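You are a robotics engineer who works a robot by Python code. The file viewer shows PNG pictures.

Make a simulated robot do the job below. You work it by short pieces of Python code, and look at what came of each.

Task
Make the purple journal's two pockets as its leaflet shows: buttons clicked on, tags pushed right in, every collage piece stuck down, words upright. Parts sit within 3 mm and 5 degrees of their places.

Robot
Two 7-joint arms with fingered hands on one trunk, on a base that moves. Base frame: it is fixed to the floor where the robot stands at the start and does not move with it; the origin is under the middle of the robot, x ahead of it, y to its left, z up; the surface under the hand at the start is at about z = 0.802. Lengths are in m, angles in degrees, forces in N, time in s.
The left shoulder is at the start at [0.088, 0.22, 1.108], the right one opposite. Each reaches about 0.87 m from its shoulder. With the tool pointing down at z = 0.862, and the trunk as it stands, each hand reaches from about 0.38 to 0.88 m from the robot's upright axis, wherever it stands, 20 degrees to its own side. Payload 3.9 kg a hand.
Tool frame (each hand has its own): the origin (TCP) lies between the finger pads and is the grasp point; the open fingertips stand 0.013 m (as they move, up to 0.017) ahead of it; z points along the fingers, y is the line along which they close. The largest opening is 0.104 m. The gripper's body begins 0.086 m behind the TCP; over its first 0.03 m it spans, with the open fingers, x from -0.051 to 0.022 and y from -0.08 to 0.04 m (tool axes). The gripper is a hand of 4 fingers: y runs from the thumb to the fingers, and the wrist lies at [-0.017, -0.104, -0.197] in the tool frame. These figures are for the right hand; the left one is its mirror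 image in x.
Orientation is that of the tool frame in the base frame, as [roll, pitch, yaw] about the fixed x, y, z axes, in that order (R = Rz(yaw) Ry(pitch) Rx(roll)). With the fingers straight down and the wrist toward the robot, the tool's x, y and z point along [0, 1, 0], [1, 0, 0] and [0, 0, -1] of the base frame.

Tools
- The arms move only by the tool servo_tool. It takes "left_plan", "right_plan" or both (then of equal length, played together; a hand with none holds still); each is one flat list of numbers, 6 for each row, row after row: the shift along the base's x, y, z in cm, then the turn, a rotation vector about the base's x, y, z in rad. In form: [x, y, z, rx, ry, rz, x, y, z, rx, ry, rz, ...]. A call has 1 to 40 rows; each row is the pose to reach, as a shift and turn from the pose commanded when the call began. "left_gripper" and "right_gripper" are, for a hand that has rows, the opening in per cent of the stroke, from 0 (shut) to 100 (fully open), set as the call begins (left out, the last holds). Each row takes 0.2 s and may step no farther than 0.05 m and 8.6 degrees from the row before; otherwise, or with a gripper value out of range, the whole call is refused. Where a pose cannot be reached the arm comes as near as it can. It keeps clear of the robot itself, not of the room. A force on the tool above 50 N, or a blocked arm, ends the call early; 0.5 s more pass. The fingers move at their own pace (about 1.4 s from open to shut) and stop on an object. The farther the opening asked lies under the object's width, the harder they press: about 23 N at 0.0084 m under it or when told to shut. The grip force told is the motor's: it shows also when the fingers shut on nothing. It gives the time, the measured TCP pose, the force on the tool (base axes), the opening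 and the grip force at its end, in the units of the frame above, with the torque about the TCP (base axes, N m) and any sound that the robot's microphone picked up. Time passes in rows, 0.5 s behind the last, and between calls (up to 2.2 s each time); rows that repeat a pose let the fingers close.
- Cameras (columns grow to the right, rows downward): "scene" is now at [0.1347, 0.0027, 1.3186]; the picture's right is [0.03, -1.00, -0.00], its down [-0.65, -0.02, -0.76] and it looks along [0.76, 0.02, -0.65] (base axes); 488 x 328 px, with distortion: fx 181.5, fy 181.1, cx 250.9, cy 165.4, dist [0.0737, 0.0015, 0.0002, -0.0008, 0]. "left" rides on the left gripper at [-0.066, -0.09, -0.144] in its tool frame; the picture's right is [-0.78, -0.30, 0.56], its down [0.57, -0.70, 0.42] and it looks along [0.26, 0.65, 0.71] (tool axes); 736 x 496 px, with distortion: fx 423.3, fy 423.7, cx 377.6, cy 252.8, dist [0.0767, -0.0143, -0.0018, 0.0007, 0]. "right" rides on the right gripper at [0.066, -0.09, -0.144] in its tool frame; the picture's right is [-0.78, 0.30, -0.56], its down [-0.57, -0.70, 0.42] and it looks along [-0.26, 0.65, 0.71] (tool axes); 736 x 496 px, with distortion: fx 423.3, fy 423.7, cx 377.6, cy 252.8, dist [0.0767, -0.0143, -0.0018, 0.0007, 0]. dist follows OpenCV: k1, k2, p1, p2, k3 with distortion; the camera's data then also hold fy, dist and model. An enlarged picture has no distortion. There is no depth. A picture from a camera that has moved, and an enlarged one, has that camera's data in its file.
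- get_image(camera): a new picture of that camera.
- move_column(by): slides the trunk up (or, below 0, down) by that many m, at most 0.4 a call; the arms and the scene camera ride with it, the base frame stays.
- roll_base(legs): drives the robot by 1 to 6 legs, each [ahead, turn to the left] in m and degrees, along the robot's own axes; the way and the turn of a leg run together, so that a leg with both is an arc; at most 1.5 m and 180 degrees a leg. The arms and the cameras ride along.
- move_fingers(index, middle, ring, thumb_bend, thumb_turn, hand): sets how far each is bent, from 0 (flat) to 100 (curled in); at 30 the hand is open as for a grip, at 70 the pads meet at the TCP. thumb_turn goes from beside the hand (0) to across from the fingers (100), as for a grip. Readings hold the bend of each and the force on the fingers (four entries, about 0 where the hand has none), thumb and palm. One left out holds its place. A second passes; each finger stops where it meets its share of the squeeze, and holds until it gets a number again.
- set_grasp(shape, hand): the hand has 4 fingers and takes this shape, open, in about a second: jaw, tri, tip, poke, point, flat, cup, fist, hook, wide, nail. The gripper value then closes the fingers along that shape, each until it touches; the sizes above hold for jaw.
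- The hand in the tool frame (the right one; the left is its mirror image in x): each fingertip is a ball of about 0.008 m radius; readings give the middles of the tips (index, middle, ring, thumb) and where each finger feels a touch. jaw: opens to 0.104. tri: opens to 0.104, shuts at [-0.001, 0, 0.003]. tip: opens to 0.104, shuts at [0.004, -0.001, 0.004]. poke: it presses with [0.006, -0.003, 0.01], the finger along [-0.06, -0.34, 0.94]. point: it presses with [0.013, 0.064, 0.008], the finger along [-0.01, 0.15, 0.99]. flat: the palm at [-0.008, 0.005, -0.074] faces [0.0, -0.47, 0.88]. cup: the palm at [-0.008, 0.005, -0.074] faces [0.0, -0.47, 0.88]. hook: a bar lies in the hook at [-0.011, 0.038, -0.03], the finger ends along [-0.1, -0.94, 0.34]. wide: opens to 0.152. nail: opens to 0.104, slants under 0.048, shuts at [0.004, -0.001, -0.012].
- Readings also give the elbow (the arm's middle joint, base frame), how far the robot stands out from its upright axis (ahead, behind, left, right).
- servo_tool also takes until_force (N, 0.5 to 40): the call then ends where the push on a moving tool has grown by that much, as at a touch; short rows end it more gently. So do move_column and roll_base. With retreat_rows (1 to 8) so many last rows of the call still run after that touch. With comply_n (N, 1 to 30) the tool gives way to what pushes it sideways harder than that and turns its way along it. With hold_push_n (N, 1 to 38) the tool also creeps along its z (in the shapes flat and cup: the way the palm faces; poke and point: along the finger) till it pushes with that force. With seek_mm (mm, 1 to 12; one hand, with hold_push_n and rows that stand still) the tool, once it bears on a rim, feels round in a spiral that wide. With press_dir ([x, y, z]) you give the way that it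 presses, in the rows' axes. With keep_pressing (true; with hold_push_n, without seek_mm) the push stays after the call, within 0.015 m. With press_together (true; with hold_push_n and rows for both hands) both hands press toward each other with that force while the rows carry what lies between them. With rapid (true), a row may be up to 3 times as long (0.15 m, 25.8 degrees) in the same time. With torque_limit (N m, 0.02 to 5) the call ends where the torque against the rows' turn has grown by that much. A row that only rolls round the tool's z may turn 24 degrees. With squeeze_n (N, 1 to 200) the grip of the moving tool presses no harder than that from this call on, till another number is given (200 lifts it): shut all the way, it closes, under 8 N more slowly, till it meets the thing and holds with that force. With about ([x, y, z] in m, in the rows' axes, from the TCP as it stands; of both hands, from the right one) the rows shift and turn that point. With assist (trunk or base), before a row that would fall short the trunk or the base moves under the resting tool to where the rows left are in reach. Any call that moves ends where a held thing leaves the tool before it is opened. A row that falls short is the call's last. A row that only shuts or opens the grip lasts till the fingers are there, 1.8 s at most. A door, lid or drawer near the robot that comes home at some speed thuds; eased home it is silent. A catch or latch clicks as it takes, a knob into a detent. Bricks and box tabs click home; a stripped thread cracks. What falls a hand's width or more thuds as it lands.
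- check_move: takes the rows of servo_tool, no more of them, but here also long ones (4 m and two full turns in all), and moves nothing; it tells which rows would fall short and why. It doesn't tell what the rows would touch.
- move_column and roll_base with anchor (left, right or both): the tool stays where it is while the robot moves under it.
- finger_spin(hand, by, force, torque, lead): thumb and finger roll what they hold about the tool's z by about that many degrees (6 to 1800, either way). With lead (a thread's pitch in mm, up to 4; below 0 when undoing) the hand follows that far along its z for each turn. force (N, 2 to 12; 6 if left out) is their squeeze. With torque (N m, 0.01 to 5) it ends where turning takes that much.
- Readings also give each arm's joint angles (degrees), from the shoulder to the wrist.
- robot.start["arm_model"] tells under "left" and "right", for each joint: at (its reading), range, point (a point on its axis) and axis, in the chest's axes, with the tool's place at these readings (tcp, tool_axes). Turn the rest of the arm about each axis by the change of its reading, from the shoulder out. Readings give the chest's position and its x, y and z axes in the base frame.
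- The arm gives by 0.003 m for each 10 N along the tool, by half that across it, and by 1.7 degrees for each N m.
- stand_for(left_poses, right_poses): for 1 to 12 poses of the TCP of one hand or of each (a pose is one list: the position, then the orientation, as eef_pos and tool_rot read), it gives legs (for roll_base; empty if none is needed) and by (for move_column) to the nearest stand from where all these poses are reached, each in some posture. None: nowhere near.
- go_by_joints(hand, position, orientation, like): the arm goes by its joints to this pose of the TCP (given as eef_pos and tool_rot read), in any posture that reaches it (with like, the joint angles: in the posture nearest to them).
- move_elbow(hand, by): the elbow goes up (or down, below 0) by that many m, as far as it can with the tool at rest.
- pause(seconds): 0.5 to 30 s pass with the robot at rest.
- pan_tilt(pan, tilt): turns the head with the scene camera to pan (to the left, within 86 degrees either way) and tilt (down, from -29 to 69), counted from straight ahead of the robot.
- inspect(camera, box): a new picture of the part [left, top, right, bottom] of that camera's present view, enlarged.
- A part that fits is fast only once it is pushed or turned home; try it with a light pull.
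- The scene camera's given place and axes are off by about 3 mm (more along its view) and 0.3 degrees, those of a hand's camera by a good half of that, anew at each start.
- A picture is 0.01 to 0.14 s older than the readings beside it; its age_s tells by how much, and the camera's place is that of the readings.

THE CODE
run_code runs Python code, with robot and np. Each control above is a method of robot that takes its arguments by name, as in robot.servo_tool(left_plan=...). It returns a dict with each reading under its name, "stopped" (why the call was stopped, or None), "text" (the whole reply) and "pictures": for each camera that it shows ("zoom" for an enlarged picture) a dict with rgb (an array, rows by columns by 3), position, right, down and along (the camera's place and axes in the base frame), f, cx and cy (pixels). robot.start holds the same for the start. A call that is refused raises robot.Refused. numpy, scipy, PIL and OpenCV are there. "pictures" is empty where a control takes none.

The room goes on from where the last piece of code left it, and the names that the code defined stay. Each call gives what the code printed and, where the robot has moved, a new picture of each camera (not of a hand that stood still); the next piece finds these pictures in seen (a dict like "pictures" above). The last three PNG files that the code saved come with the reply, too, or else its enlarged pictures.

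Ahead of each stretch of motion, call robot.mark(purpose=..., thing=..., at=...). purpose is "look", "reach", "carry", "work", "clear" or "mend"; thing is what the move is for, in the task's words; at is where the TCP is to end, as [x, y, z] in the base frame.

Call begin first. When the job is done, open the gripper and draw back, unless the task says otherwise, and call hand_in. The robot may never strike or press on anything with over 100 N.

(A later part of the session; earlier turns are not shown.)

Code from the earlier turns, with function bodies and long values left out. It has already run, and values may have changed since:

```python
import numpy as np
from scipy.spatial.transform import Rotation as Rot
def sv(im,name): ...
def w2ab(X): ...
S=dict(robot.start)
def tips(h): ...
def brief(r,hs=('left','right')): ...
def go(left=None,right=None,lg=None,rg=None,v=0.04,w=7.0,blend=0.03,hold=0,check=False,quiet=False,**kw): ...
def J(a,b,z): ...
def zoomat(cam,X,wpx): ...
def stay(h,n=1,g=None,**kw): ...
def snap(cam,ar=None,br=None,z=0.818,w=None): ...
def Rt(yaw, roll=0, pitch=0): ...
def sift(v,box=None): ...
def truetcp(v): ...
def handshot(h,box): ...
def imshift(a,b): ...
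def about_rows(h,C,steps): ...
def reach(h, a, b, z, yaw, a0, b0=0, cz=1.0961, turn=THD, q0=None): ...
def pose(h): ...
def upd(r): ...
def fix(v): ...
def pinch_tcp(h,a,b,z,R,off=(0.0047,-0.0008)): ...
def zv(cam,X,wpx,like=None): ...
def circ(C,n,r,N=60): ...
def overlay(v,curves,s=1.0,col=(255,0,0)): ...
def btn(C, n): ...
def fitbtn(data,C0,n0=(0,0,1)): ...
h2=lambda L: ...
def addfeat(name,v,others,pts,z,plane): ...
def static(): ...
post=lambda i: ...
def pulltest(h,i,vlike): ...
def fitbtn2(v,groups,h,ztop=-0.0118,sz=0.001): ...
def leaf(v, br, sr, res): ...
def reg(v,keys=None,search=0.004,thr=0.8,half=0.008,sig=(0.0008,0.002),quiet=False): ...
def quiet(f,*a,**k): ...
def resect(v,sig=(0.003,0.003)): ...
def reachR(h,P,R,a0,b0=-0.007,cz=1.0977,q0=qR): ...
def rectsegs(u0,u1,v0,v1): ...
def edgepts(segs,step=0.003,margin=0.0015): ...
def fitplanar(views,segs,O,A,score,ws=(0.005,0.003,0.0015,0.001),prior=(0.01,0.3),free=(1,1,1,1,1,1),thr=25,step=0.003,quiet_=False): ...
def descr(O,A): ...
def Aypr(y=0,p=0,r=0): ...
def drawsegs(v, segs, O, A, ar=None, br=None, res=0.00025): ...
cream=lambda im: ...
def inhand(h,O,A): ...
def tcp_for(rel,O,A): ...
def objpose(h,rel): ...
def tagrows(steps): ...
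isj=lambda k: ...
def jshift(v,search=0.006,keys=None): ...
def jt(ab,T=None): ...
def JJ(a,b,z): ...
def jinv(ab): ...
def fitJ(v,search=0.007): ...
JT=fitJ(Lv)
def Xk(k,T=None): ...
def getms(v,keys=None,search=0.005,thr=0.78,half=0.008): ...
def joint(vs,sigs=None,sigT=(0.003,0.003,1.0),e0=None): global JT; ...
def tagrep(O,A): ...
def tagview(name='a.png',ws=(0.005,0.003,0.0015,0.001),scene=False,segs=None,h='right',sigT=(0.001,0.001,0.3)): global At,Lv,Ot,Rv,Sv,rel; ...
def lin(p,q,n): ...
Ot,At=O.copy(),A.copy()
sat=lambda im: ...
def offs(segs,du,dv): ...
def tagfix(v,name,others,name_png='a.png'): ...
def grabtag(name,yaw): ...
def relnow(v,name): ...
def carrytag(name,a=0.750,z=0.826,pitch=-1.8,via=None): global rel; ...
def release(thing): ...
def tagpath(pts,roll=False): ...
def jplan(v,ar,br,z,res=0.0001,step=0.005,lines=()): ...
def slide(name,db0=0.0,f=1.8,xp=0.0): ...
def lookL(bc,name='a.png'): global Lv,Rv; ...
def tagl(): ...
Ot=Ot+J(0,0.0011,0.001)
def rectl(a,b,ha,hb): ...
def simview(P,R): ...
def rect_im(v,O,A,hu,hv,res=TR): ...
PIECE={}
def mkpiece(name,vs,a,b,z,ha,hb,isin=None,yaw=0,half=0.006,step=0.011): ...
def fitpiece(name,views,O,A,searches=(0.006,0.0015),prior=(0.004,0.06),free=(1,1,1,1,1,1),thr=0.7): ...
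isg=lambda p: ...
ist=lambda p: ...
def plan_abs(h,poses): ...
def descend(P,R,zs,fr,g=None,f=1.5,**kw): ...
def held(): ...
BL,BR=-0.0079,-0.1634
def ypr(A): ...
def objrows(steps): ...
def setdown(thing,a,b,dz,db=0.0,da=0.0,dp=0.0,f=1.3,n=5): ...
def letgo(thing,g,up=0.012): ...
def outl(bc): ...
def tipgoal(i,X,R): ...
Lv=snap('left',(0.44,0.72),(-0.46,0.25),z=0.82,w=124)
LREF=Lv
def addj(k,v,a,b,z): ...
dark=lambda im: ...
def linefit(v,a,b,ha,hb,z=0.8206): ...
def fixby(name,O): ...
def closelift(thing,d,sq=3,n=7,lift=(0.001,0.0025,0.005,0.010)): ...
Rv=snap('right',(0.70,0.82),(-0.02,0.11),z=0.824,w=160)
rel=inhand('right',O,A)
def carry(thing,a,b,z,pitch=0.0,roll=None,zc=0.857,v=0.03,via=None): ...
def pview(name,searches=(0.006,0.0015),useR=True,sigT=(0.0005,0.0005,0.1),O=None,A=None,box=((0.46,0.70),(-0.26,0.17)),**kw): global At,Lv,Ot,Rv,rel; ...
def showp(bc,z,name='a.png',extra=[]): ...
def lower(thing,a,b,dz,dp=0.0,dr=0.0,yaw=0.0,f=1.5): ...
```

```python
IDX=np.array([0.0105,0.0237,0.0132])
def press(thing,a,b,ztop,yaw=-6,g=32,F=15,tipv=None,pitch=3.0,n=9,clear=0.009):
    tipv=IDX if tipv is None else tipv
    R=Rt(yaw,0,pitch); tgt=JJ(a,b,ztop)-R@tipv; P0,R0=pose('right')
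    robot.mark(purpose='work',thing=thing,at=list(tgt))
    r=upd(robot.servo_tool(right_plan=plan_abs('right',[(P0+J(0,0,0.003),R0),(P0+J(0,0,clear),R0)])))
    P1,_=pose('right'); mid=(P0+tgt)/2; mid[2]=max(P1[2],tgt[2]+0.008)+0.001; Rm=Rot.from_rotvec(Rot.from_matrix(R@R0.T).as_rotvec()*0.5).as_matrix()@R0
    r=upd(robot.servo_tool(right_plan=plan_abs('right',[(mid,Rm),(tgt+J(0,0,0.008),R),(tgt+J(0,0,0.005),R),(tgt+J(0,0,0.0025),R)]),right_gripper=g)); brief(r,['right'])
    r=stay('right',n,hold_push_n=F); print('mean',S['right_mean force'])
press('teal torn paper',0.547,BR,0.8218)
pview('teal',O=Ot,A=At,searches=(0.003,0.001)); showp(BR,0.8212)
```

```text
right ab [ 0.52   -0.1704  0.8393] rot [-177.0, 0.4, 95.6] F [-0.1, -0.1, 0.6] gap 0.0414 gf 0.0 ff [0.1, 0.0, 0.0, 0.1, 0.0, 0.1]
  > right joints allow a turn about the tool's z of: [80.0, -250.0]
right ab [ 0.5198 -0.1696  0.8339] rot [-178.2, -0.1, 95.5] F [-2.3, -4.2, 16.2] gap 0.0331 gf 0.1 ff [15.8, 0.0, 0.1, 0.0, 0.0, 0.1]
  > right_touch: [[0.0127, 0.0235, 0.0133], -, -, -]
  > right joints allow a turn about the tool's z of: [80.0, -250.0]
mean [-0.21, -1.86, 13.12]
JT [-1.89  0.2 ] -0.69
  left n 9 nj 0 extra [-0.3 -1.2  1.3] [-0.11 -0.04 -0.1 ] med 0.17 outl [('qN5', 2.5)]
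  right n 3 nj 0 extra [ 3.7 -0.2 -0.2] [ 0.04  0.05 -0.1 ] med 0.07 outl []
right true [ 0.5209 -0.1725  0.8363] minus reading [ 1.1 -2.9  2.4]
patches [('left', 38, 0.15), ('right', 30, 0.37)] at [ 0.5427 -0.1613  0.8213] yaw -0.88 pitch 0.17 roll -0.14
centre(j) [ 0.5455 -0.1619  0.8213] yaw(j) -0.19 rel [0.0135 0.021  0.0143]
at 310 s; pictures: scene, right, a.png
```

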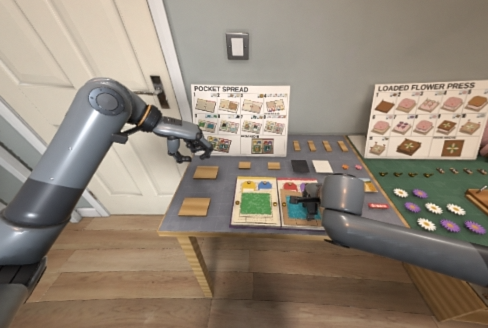

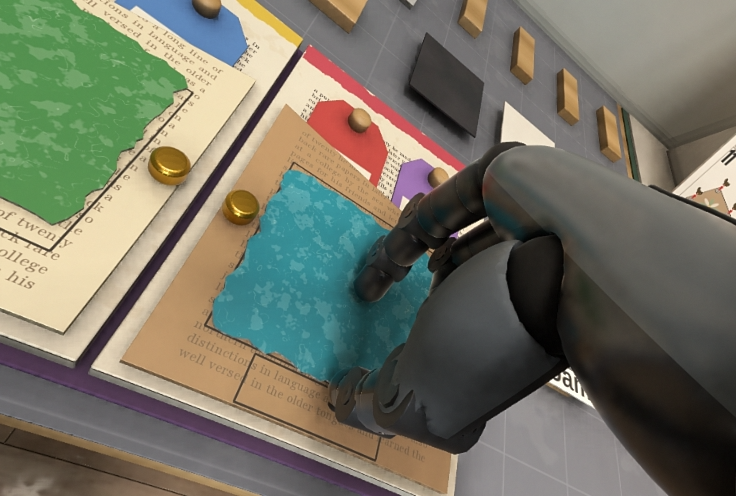

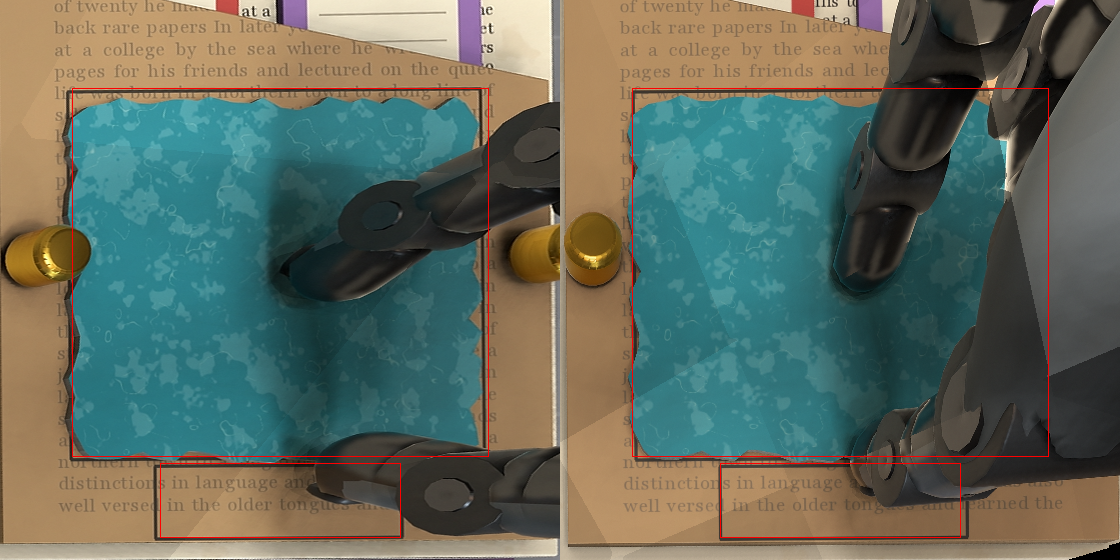

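```python
def unload(up=0.014):
    r=upd(robot.servo_tool(right_plan=[0,0,0.35,0,0,0, 0,0,0.7,0,0,0, 0,0,up*100,0,0,0],right_gripper=32)); brief(r,['right'])
robot.mark(purpose='clear',thing='teal torn paper',at=list(pose('right')[0]+J(0,0,0.015)))
unload(0.022)
R=Rt(-6,0,6); BALL=np.array([0.0097,0.0240,0.0043]); tgt=JJ(0.6045,-0.0065,0.8206+0.0088)-R@BALL+J(0,0.0022,-0.0007)
robot.mark(purpose='mend',thing='green torn paper',at=list(tgt))
P0,R0=pose('right')
go(right=[(P0+J(0.005,0.015,0.002),R0),(tgt+J(-0.004,-0.012,0.02),R),(tgt+J(0,0,0.006),R)],v=0.03,blend=0.015)
pview('green',O=JJ(0.5533,-0.0067,0.8218),A=Aypr(1.1)); print(np.round([jinv(w2ab(t)) for t in tips('right')[[0,3]]],4)); showp(BL,0.8212)
```

```text
right ab [ 0.5184 -0.1715  0.8483] rot [-177.1, 0.3, 95.6] F [-0.4, -0.1, 0.1] gap 0.0356 gf 0.1 ff [0.0, 0.1, 0.1, 0.1, 0.0, 0.0]
  > right joints allow a turn about the tool's z of: [80.0, -250.0]
right ab [ 0.583  -0.0117  0.8391] rot [-173.9, 0.2, 95.8] F [-0.5, 0.1, 0.9] gap 0.0334 gf 0.0 ff [0.0, 0.1, 0.0, 0.0, 0.1, 0.0]
  > right joints allow a turn about the tool's z of: [60.0, -220.0]
JT [-3.29  0.62] -0.79
  left n 6 nj 2 extra [-0.2 -2.   0.4] [-0.1  -0.04 -0.12] med 0.12 outl []
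  right n 2 nj 0 extra [ 3.   1.3 -1. ] [ 0.01  0.03 -0.07] med 0.08 outl []
right true [ 0.5823 -0.0146  0.8411] minus reading [-0.7 -2.9  2. ]
patches [('left', 43, 0.2), ('right', 33, 0.51)] at [ 0.5514 -0.007   0.8201] yaw 1.02 pitch -0.25 roll -0.57
centre(j) [ 0.5536 -0.008   0.8201] yaw(j) 1.81 rel [ 0.0044 -0.0292  0.0242]
[[ 0.6083 -0.0089  0.8336]
 [ 0.5587 -0.0125  0.8404]]
at 314 s; pictures: scene, right, a.png
```

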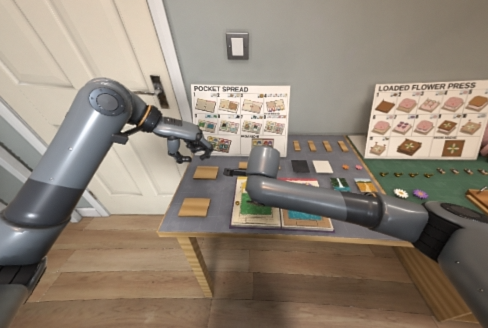

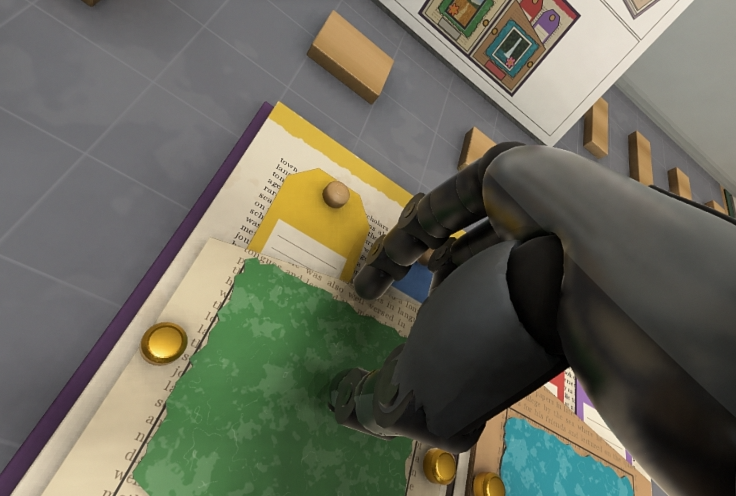

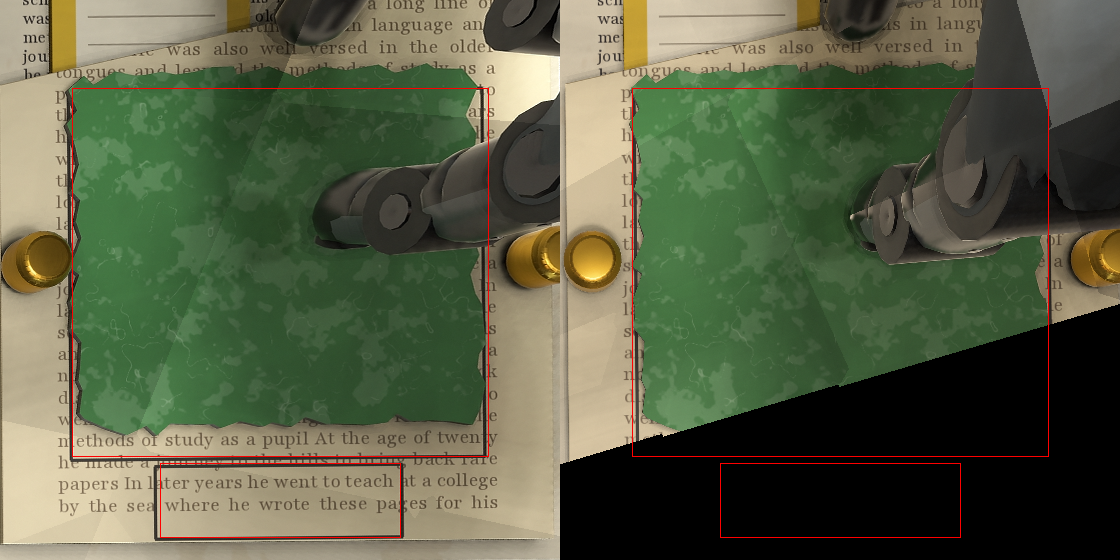

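```python
def jrows(st): return [float(round(x,5)) for s in st for x in list(J(*s[:3])*100)+(list(J(*np.radians(s[3:]))) if len(s)>3 else [0,0,0])]
st=[(-0.002,0.0012,-0.0015),(-0.0035,0.002,-0.0027)]+[(-0.0035,0.002,-0.0027-0.0007*i) for i in range(1,7)]
r=upd(robot.servo_tool(right_plan=jrows(st),until_force=1.0)); brief(r,['right'])
pview('green',O=Ot,A=At,searches=(0.003,0.001)); print(np.round([jinv(w2ab(t)) for t in tips('right')[[0,3]]],4)); sv(zoomat('left',JJ(0.603,BL,0.823),60)['rgb'],'a.png')
```

```text
right ab [ 0.5765 -0.0083  0.8349] rot [-173.9, 0.1, 95.8] F [0.6, 0.3, 0.6] gap 0.0334 gf 0.2 ff [0.6, 0.0, 0.0, 0.1, 0.0, 0.0]
STOPPED: stopped in row 8 (right hand): the force on the tool changed by as much as was asked; the commanded pose now lies on the row's line, as far along as the tool got
  > right_touch: [[0.0129, 0.0231, 0.0129], -, -, -]
  > right joints allow a turn about the tool's z of: [60.0, -220.0]
  > stopped in row 8 (right hand): the force on the tool changed by as much as was asked; the commanded pose now lies on the row's line, as far along as the tool got
JT [-3.4   0.89] -0.76
  left n 7 nj 2 extra [-1.1 -1.6  1.2] [-0.1  -0.05 -0.11] med 0.23 outl [('qN2', 0.6)]
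  right n 0 nj 0 extra [2.  0.5 0. ] [0. 0. 0.] med None outl []
right true [ 0.5766 -0.0101  0.8358] minus reading [ 0.1 -1.9  0.9]
patches [('left', 38, 0.04), ('right', 30, 0.23)] at [ 0.5506 -0.005   0.8224] yaw 1.04 pitch -0.06 roll 0.05
centre(j) [ 0.553  -0.0062  0.8224] yaw(j) 1.81 rel [ 0.0024 -0.0248  0.0161]
[[ 0.6028 -0.0036  0.8291]
 [ 0.5532 -0.0084  0.835 ]]
at 316 s; pictures: scene, right, a.png
```

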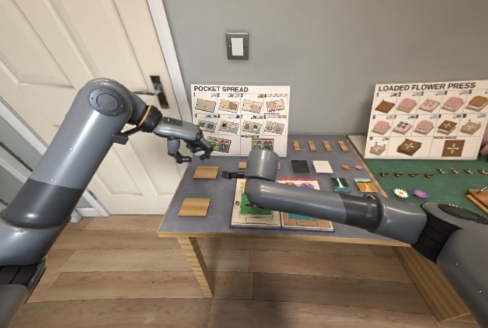

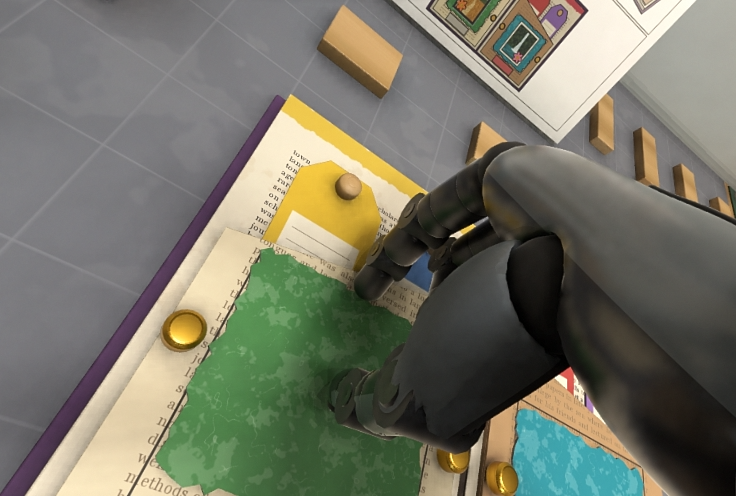

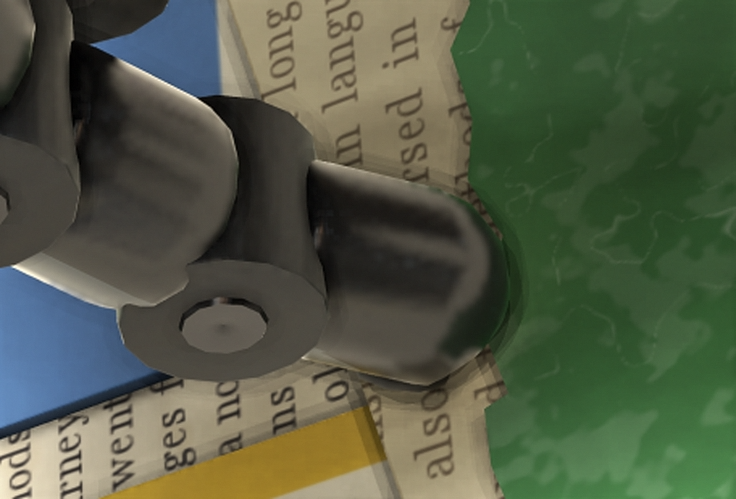

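```python
st=[(-0.002,-0.0007,0.0001),(-0.004,-0.0015,0.0001),(-0.0057,-0.0022,0.0001),(-0.007,-0.0027,0.0001)]
r=upd(robot.servo_tool(right_plan=jrows(st),until_force=3.0)); brief(r,['right'])
pview('green',O=Ot+J(-0.003,0,0),A=At,searches=(0.005,0.001)); print(np.round([jinv(w2ab(t)) for t in tips('right')[[0,3]]],4)); showp(BL,0.8212)
```

```text
right ab [ 0.5698 -0.0101  0.8348] rot [-173.9, 0.1, 95.8] F [0.2, 0.5, -0.5] gap 0.0335 gf 0.1 ff [0.2, 0.1, 0.0, 0.0, 0.0, 0.0]
  > right_touch: [[0.0101, 0.0251, 0.0137], -, -, -]
  > right joints allow a turn about the tool's z of: [60.0, -220.0]
JT [-3.62  0.82] -0.9
  left n 5 nj 2 extra [-0.9 -1.5  1.3] [-0.11 -0.05 -0.1 ] med 0.16 outl []
  right n 0 nj 0 extra [2.  0.5 0. ] [0. 0. 0.] med None outl []
right true [ 0.5699 -0.012   0.8357] minus reading [ 0.1 -1.9  0.9]
patches [('left', 40, 0.04), ('right', 28, 0.29)] at [ 0.5477 -0.0052  0.8222] yaw 0.39 pitch -0.12 roll 0.05
centre(j) [ 0.5501 -0.0065  0.8222] yaw(j) 1.29 rel [ 0.0045 -0.0212  0.0158]
[[ 0.5958 -0.0062  0.829 ]
 [ 0.5465 -0.0103  0.8349]]
at 317 s; pictures: scene, right, a.png
```

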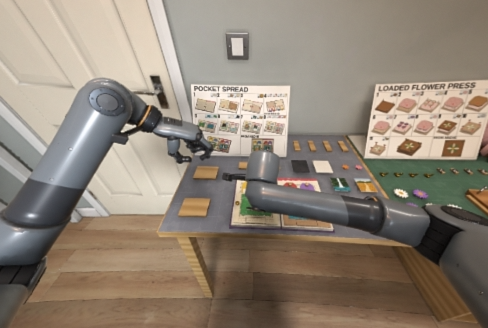

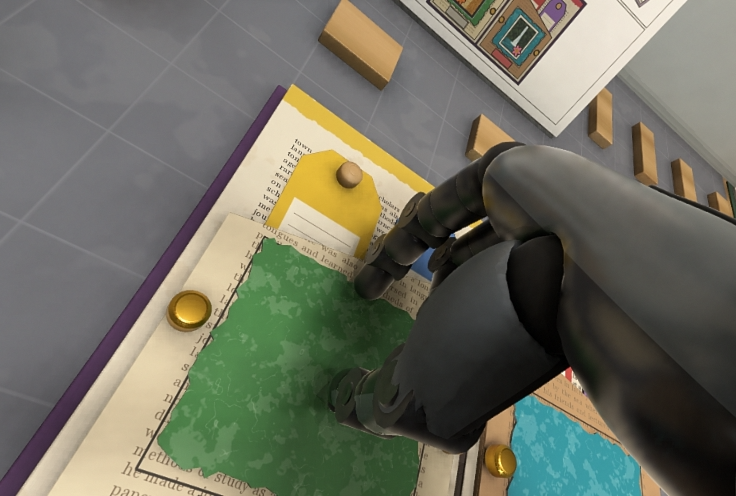

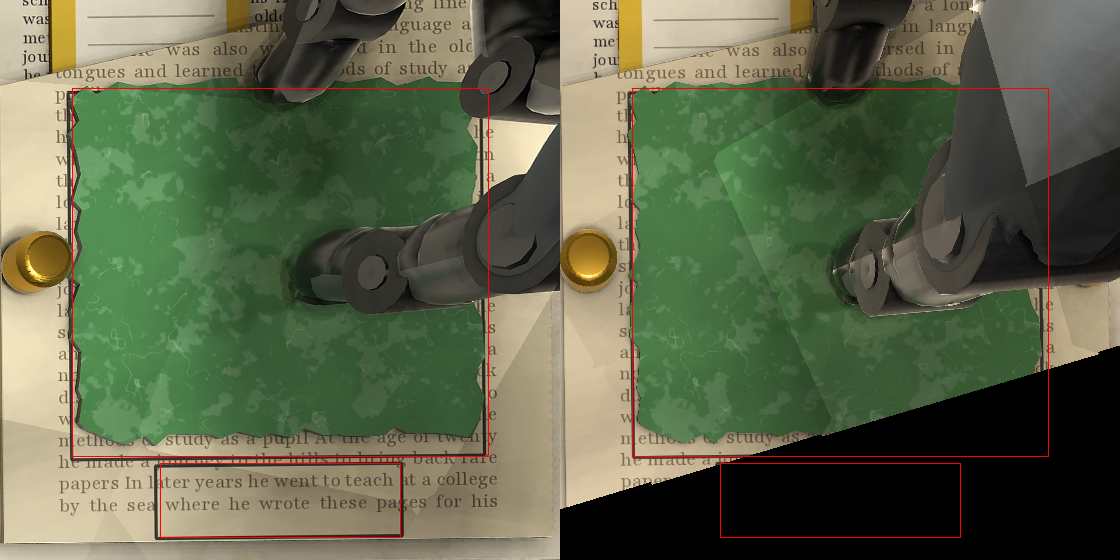

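```python
st=[(-0.0012,-0.0005,0),(-0.0024,-0.001,0),(-0.0033,-0.0014,0)]
r=upd(robot.servo_tool(right_plan=jrows(st),until_force=3.0)); brief(r,['right'])
pview('green',O=Ot+J(-0.003,0,0),A=At,searches=(0.004,0.001)); showp(BL,0.8212)
```

```text
right ab [ 0.5661 -0.0119  0.8382] rot [-173.9, 0.1, 95.8] F [0.0, -0.4, 1.5] gap 0.0335 gf 0.1 ff [0.5, 0.0, 0.0, 0.0, 0.0, 0.0]
  > right_touch: [[0.013, 0.0247, 0.0133], -, -, -]
  > right joints allow a turn about the tool's z of: [60.0, -220.0]
JT [-3.63  1.06] -0.85
  left n 7 nj 2 extra [-0.9 -1.5  1.4] [-0.1  -0.05 -0.1 ] med 0.12 outl [('qN1', 0.6)]
  right n 1 nj 0 extra [1.8 1.  0.1] [-0.01 -0.   -0.  ] med 0.0 outl []
right true [ 0.5658 -0.0139  0.8387] minus reading [-0.3 -2.   0.5]
patches [('left', 41, 0.1), ('right', 36, 0.46)] at [ 0.5468 -0.0066  0.8205] yaw 0.18 pitch -0.28 roll -0.29
centre(j) [ 0.5493 -0.0081  0.8205] yaw(j) 1.03 rel [ 0.0053 -0.0176  0.0202]
at 318 s; pictures: scene, right, a.png
```

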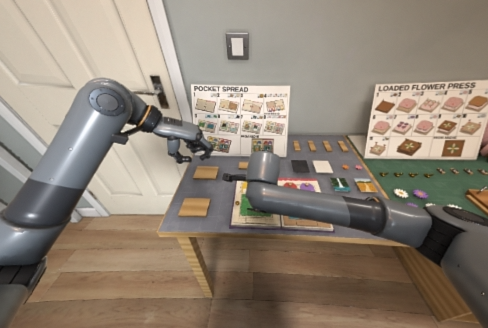

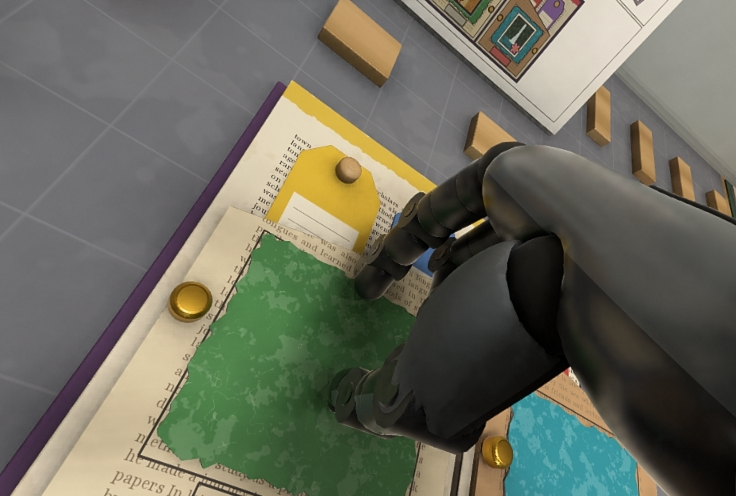

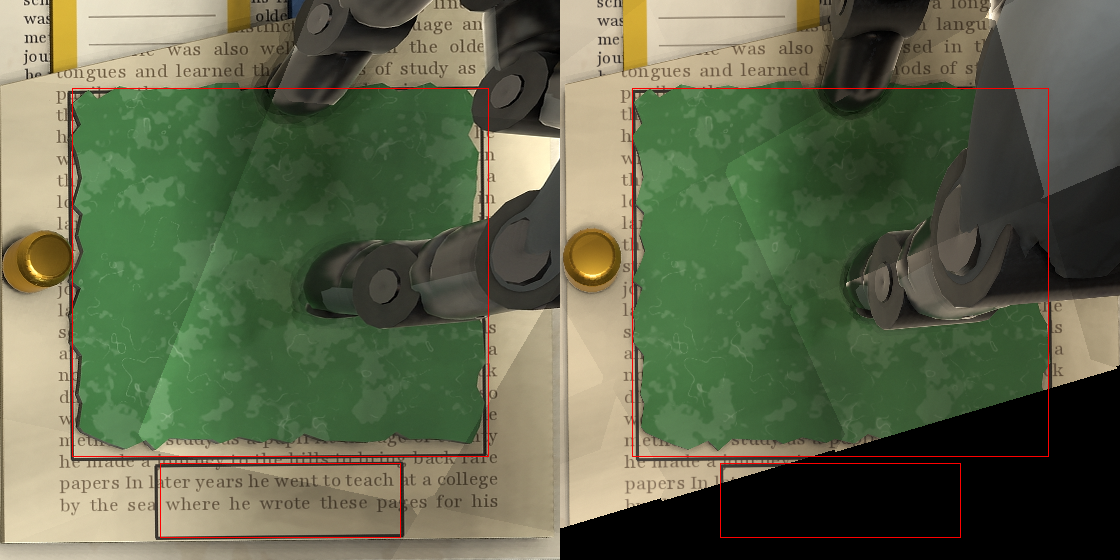

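```python
def flat(name,z,a,b,yaw=0,v=None,searches=(0.004,0.001)):
    v=v or Lv
    O,A=fitpiece(name,[v],JJ(a,b,z),Aypr(JT[2]+yaw),searches,free=(1,1,0,0,0,1)); print(name,'centre(j)',np.round(jinv(w2ab(O))[:2],4),'yaw(j) %.2f'%(ypr(A)[0]-JT[2])); return O,A
flat('green',0.8218,0.549,BL,1); flat('teal',0.8218,0.546,BR)
print(linefit(Lv,0.490,BL,0.0091,0.031)); print(linefit(Lv,0.547,BL,0.046,0.052))
sv(zoomat('left',JJ(0.595,BL,0.823),60)['rgb'],'a.png'); sv(zoomat('right',JJ(0.593,BL,0.823),125)['rgb'],'b.png')
```

```text
patches [('left', 41, 0.04)] at [ 0.5464 -0.0055  0.8218] yaw 0.12 pitch 0.00 roll 0.00
green centre(j) [ 0.5489 -0.007 ] yaw(j) 0.97
patches [('left', 11, 0.03)] at [ 0.5409 -0.1595  0.8218] yaw -0.99 pitch 0.00 roll 0.00
teal centre(j) [ 0.5457 -0.161 ] yaw(j) -0.14
{'top': array([0.4993, 0.4994]), 'bot': array([0.4809, 0.4805]), 'left': array([0.0226, 0.0229]), 'right': array([-0.039 , -0.0389])}
{'top': array([0.5926, 0.5922]), 'bot': array([0.5008, 0.5005]), 'left': array([0.0437, 0.0438]), 'right': array([-0.0592, -0.059 ])}
at 318 s; pictures: a.png, b.png
```

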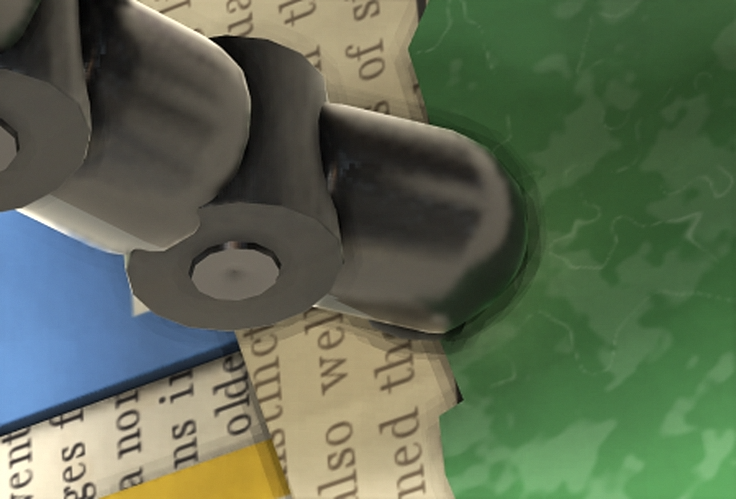

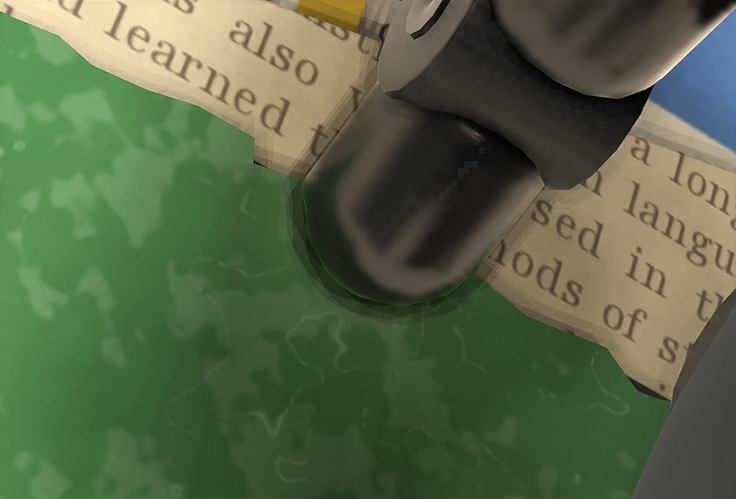

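```python
st=[(-0.0008,-0.0002,0),(-0.0016,-0.0004,0),(-0.0023,-0.0005,0)]
r=upd(robot.servo_tool(right_plan=jrows(st),until_force=2.5)); brief(r,['right'])
pview(None); flat('green',0.8216,0.548,BL,1); showp(BL,0.8212); sv(zoomat('left',JJ(0.595,BL,0.823),60)['rgb'],'b.png')
```

```text
right ab [ 0.5646 -0.0129  0.8372] rot [-174.3, 0.0, 95.7] F [0.9, -0.7, 2.5] gap 0.0338 gf 0.0 ff [2.2, 0.1, 0.0, 0.1, 0.1, 0.1]
  > right_touch: [[0.0138, 0.0242, 0.0125], -, -, -]
  > right joints allow a turn about the tool's z of: [60.0, -220.0]
JT [-3.46  0.72] -0.78
  left n 5 nj 2 extra [-1.  -1.5  1.5] [-0.1  -0.05 -0.1 ] med 0.07 outl []
  right n 0 nj 0 extra [2.  0.5 0. ] [0. 0. 0.] med None outl []
right true [ 0.5647 -0.0148  0.8381] minus reading [ 0.1 -1.9  0.9]
patches [('left', 42, 0.04)] at [ 0.5459 -0.006   0.8216] yaw 0.25 pitch 0.00 roll 0.00
green centre(j) [ 0.5483 -0.0071] yaw(j) 1.03
at 319 s; pictures: scene, a.png, b.png
```

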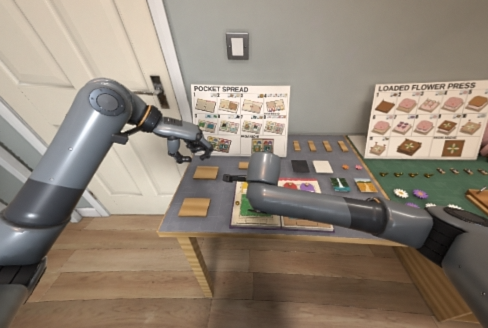

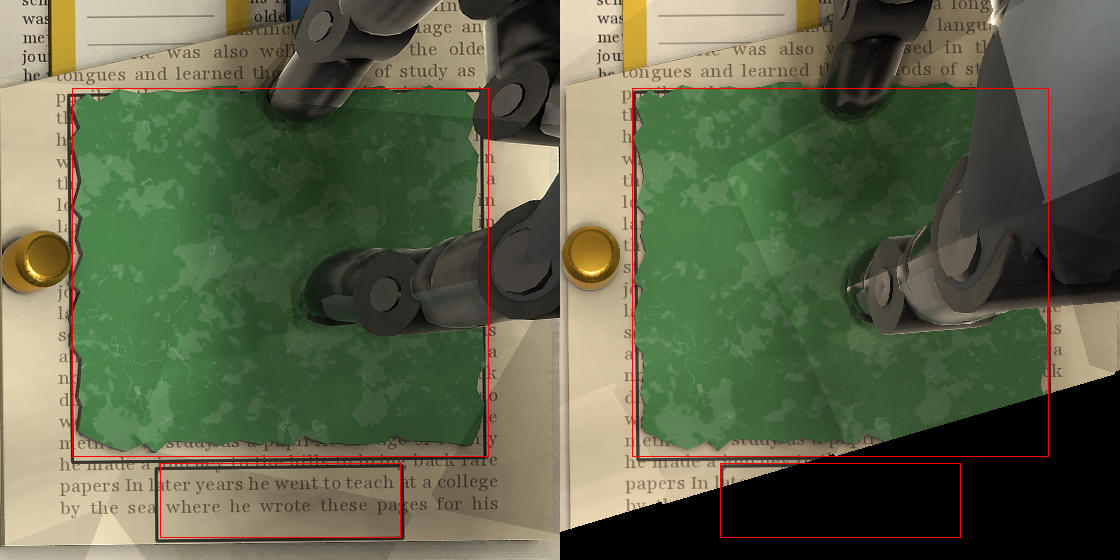

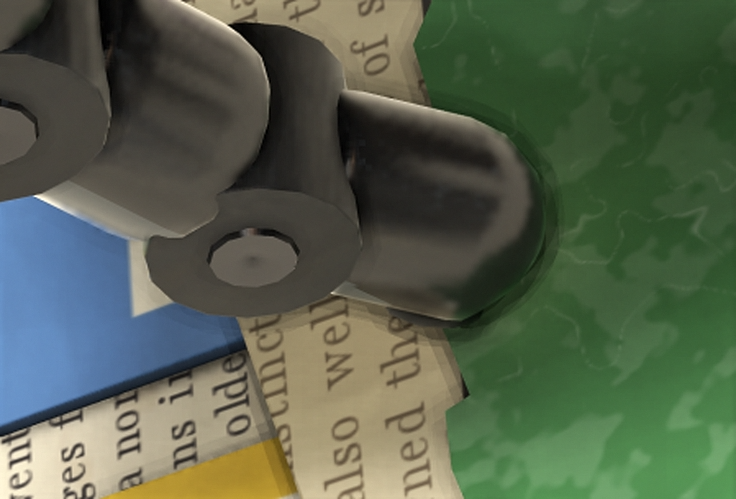

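```python
robot.mark(purpose='mend',thing='green torn paper',at=list(pose('right')[0]+J(0.003,0,-0.001)))
st=[(0.0003,0,0.002),(0.003,0,0.003),(0.006,0,0.002),(0.0068,0,0.0003)]
r=upd(robot.servo_tool(right_plan=jrows(st))); brief(r,['right'])
r=stay('right',4,hold_push_n=1.2); print(S['right_mean force'])
pview(None); flat('green',0.8216,0.548,BL,1); print(linefit(Lv,0.490,BL,0.0091,0.031)); sv(zoomat('left',JJ(0.595,BL,0.823),60)['rgb'],'b.png')
```

```text
right ab [ 0.5707 -0.0135  0.8376] rot [-174.0, 0.1, 95.8] F [-0.6, -0.7, 0.3] gap 0.0339 gf 0.0 ff [0.0, 0.0, 0.0, 0.1, 0.0, 0.0]
  > right joints allow a turn about the tool's z of: [60.0, -220.0]
right ab [ 0.5702 -0.0135  0.8358] rot [-174.1, 0.0, 95.8] F [0.3, -0.5, 1.0] gap 0.0334 gf 0.1 ff [1.4, 0.0, 0.0, 0.1, 0.0, 0.1]
  > right_touch: [[0.013, 0.0239, 0.0136], -, -, -]
  > right joints allow a turn about the tool's z of: [60.0, -220.0]
[0.0, 0.19, 0.04]
JT [-3.62  0.87] -0.72
  left n 7 nj 2 extra [-0.9 -1.4  1.5] [-0.1  -0.05 -0.1 ] med 0.45 outl [('qN8', 0.9), ('qN11', 0.7)]
  right n 1 nj 0 extra [ 1.1  0.4 -0.2] [ 0.   -0.01 -0.  ] med 0.0 outl []
right true [ 0.5701 -0.0145  0.8363] minus reading [-0.1 -1.   0.5]
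patches [('left', 42, 0.04)] at [ 0.5457 -0.0061  0.8216] yaw 0.26 pitch 0.00 roll 0.00
green centre(j) [ 0.5483 -0.0074] yaw(j) 0.97
{'top': array([0.4994, 0.4991]), 'bot': array([0.4804, 0.4801]), 'left': array([0.0224, 0.0226]), 'right': array([-0.0392, -0.0391])}
at 321 s; pictures: scene, right, b.png
```

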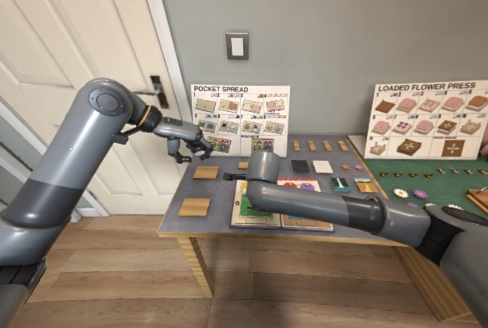

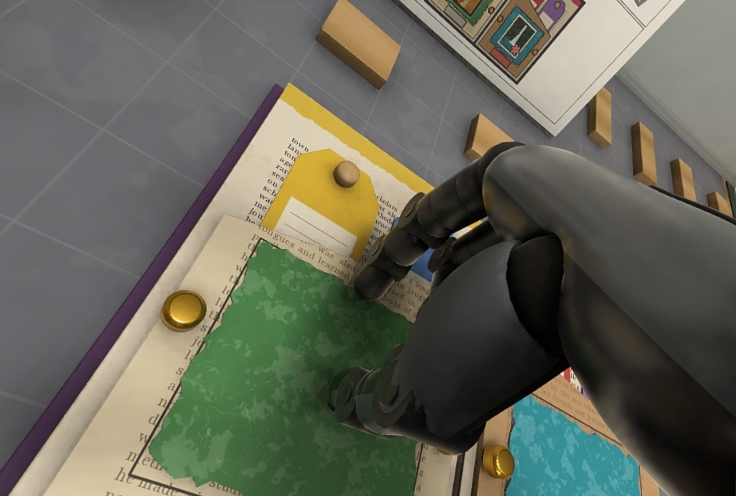

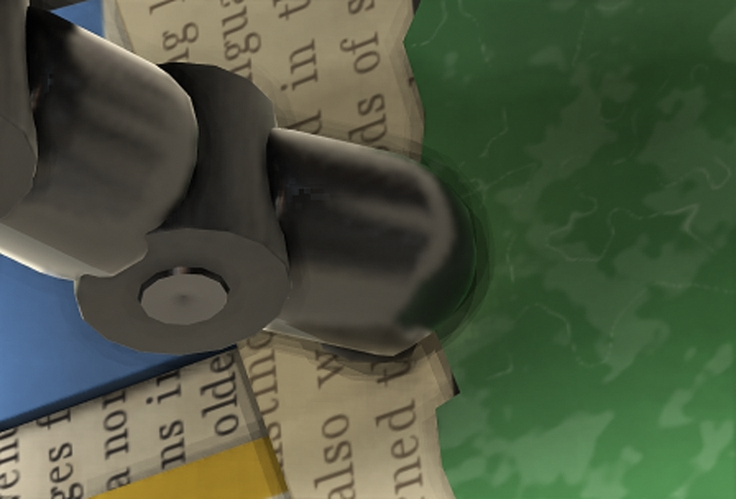

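```python
st=[(-0.0012,0,0),(-0.0024,-0.0002,0),(-0.0035,-0.0005,0),(-0.0046,-0.0008,0)]
r=upd(robot.servo_tool(right_plan=jrows(st),hold_push_n=1.2)); brief(r,['right'])
def offgreen():
    pview(None); O,A=flat('green',0.8216,0.547,BL,1); lf=linefit(Lv,0.490,BL,0.0091,0.031); a_=(lf['top'].mean()+lf['bot'].mean())/2+0.0567; b_=(lf['left'].mean()+lf['right'].mean())/2+0.0003
    print('off the outline mm',np.round((jinv(w2ab(O))[:2]-[a_,b_])*1000,2))
offgreen(); sv(zoomat('left',JJ(0.595,BL,0.823),60)['rgb'],'b.png')
```

```text
right ab [ 0.5663 -0.0143  0.8362] rot [-174.1, 0.0, 95.8] F [-0.9, 1.1, 0.9] gap 0.0346 gf 0.1 ff [1.6, 0.1, 0.0, 0.1, 0.0, 0.1]
  > right_touch: [[0.009, 0.025, 0.0134], -, -, -]
  > right joints allow a turn about the tool's z of: [60.0, -220.0]
JT [-3.1   0.73] -0.65
  left n 5 nj 2 extra [-1.4 -1.2  1.3] [-0.1  -0.05 -0.09] med 0.08 outl []
  right n 1 nj 0 extra [ 0.8  0.4 -0.2] [ 0.   -0.02 -0.  ] med 0.0 outl []
right true [ 0.5661 -0.0151  0.8366] minus reading [-0.2 -0.8  0.4]
patches [('left', 41, 0.07)] at [ 0.5454 -0.0066  0.8216] yaw 0.27 pitch 0.00 roll 0.00
green centre(j) [ 0.5477 -0.0077] yaw(j) 0.92
off the outline mm [1.78 0.72]
at 322 s; pictures: scene, right, b.png
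```

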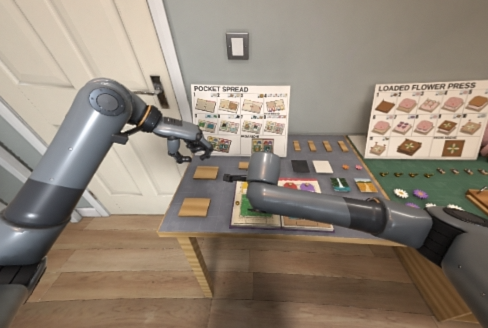

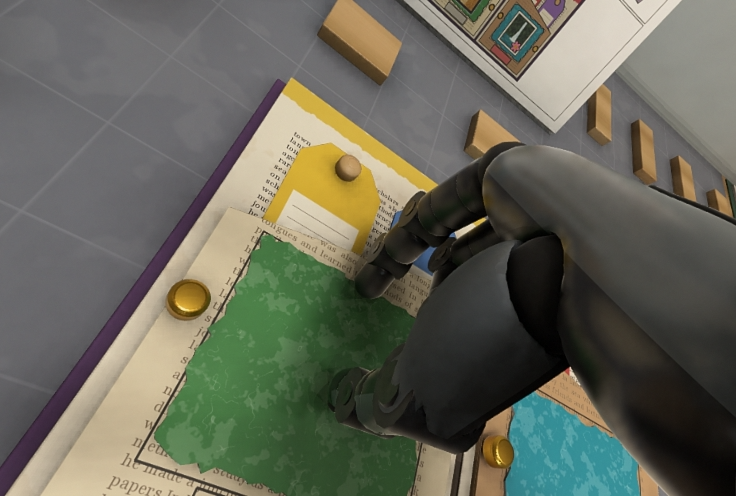

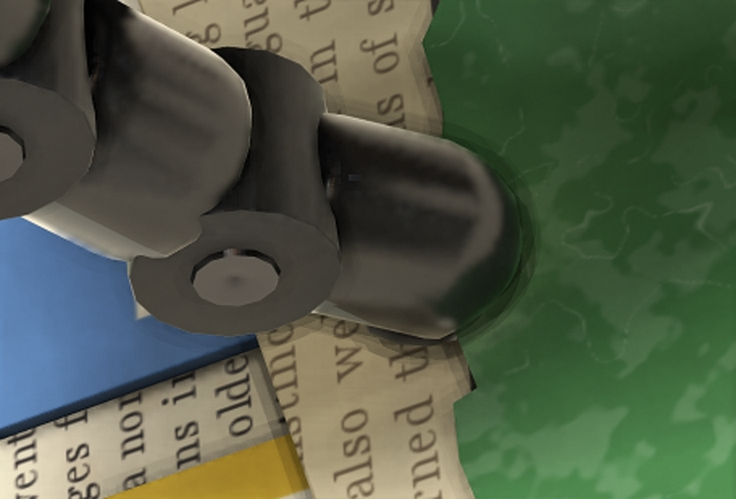

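```python
st=[(-0.0008,-0.0001,0),(-0.0016,-0.0003,0),(-0.0016,-0.0003,0),(-0.0016,-0.0003,0)]
r=upd(robot.servo_tool(right_plan=jrows(st))); brief(r,['right']); print(S['right_mean force'])
offgreen(); sv(zoomat('left',JJ(0.595,BL,0.823),60)['rgb'],'b.png')
```

```text
right ab [ 0.5658 -0.0129  0.8368] rot [-174.2, 0.0, 95.9] F [2.3, 1.1, 2.8] gap 0.0341 gf 0.1 ff [4.8, 0.0, 0.1, 0.0, 0.1, 0.0]
  > right_touch: [[0.0093, 0.0257, 0.0136], -, -, -]
  > right joints allow a turn about the tool's z of: [60.0, -220.0]
[1.94, 0.98, 1.88]
JT [-3.41  0.64] -0.66
  left n 5 nj 2 extra [-1.3 -1.1  1.5] [-0.11 -0.05 -0.1 ] med 0.14 outl []
  right n 0 nj 0 extra [2.  0.5 0. ] [0. 0. 0.] med None outl []
right true [ 0.566  -0.0147  0.8377] minus reading [ 0.1 -1.9  0.9]
patches [('left', 42, 0.07)] at [ 0.5451 -0.0066  0.8216] yaw 0.18 pitch 0.00 roll 0.00
green centre(j) [ 0.5476 -0.0076] yaw(j) 0.84
off the outline mm [1.76 0.65]
at 324 s; pictures: scene, b.png
```

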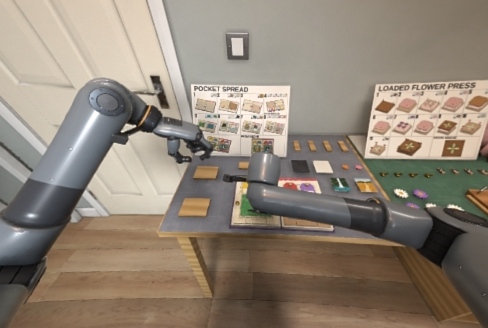

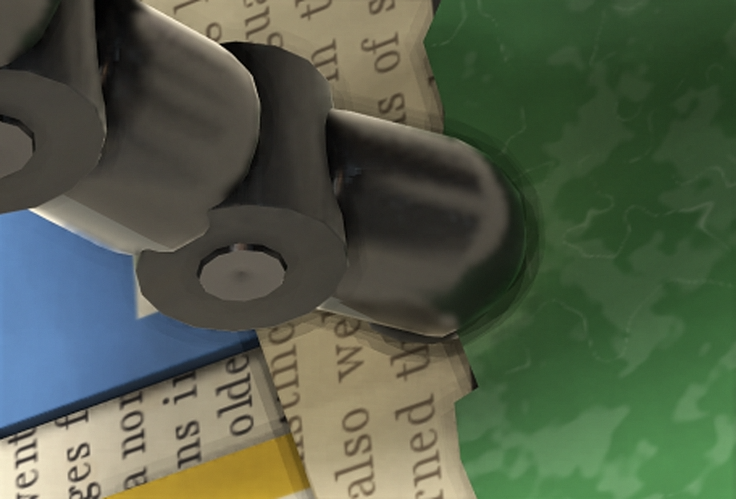

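```python
robot.mark(purpose='work',thing='green torn paper',at=list(pose('right')[0]+J(-0.045,0,0)))
r=upd(robot.servo_tool(right_plan=jrows([(0.002,0,0),(0.004,0,0.0003),(0.0055,0,0.002),(0.005,0,0.006)]))); brief(r,['right'])
def press2(thing,a,b,ztop,yaw=-6,F=15,pitch=3.0,n=8,g=None,tipv=None,corr_=(0,0.0015,0)):
    tipv=IDX if tipv is None else tipv
    R=Rt(yaw,0,pitch); tgt=JJ(a,b,ztop)-R@tipv+J(*corr_); P1,R0=pose('right')
    robot.mark(purpose='work',thing=thing,at=list(tgt))
    mid=(P1+tgt)/2; mid[2]=max(P1[2],tgt[2]+0.008)+0.001; Rm=Rot.from_rotvec(Rot.from_matrix(R@R0.T).as_rotvec()*0.5).as_matrix()@R0
    kw={} if g is None else dict(right_gripper=g)
    r=upd(robot.servo_tool(right_plan=plan_abs('right',[(mid,Rm),(tgt+J(0,0,0.008),R),(tgt+J(0,0,0.005),R),(tgt+J(0,0,0.0025),R)]),**kw)); brief(r,['right'])
    r=stay('right',n,hold_push_n=F); print('mean',S['right_mean force'])
press2('green torn paper',0.548,BL,0.8218,F=12,corr_=(0,0,0))
offgreen(); showp(BL,0.8212)
```

```text
right ab [ 0.5697 -0.0138  0.8422] rot [-173.9, 0.1, 95.8] F [0.5, 0.1, 0.1] gap 0.0336 gf 0.1 ff [0.0, 0.0, 0.1, 0.0, 0.0, 0.0]
  > right joints allow a turn about the tool's z of: [60.0, -220.0]
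right ab [ 0.5198 -0.0151  0.8386] rot [-176.8, -0.3, 95.8] F [-0.3, -0.4, 0.5] gap 0.034 gf 0.0 ff [0.0, 0.1, 0.0, 0.0, 0.0, 0.0]
  > right joints allow a turn about the tool's z of: [70.0, -220.0]
right ab [ 0.5206 -0.0147  0.8342] rot [-178.0, -0.5, 96.0] F [-0.5, -1.8, 12.0] gap 0.0335 gf 0.0 ff [12.4, 0.0, 0.0, 0.0, 0.1, 0.0]
  > right_touch: [[0.013, 0.0232, 0.0127], -, -, -]
  > right joints allow a turn about the tool's z of: [70.0, -210.0]
mean [0.69, -0.91, 9.87]
JT [-3.63  0.93] -0.59
  left n 9 nj 2 extra [-0.4 -2.4  0.6] [-0.1  -0.04 -0.11] med 0.22 outl [('qN1', 0.6), ('qN9', 1.5)]
  right n 3 nj 0 extra [ 1.3 -0.9  0.7] [-0.1   0.02  0.05] med 0.09 outl [('qN2', 1.6)]
right true [ 0.5218 -0.0157  0.8347] minus reading [ 1.2 -1.   0.5]
patches [('left', 30, 0.03)] at [ 0.5436 -0.006   0.8216] yaw -0.17 pitch 0.00 roll 0.00
green centre(j) [ 0.5464 -0.0073] yaw(j) 0.42
off the outline mm [-0.06  0.97]
at 328 s; pictures: scene, right, a.png
```

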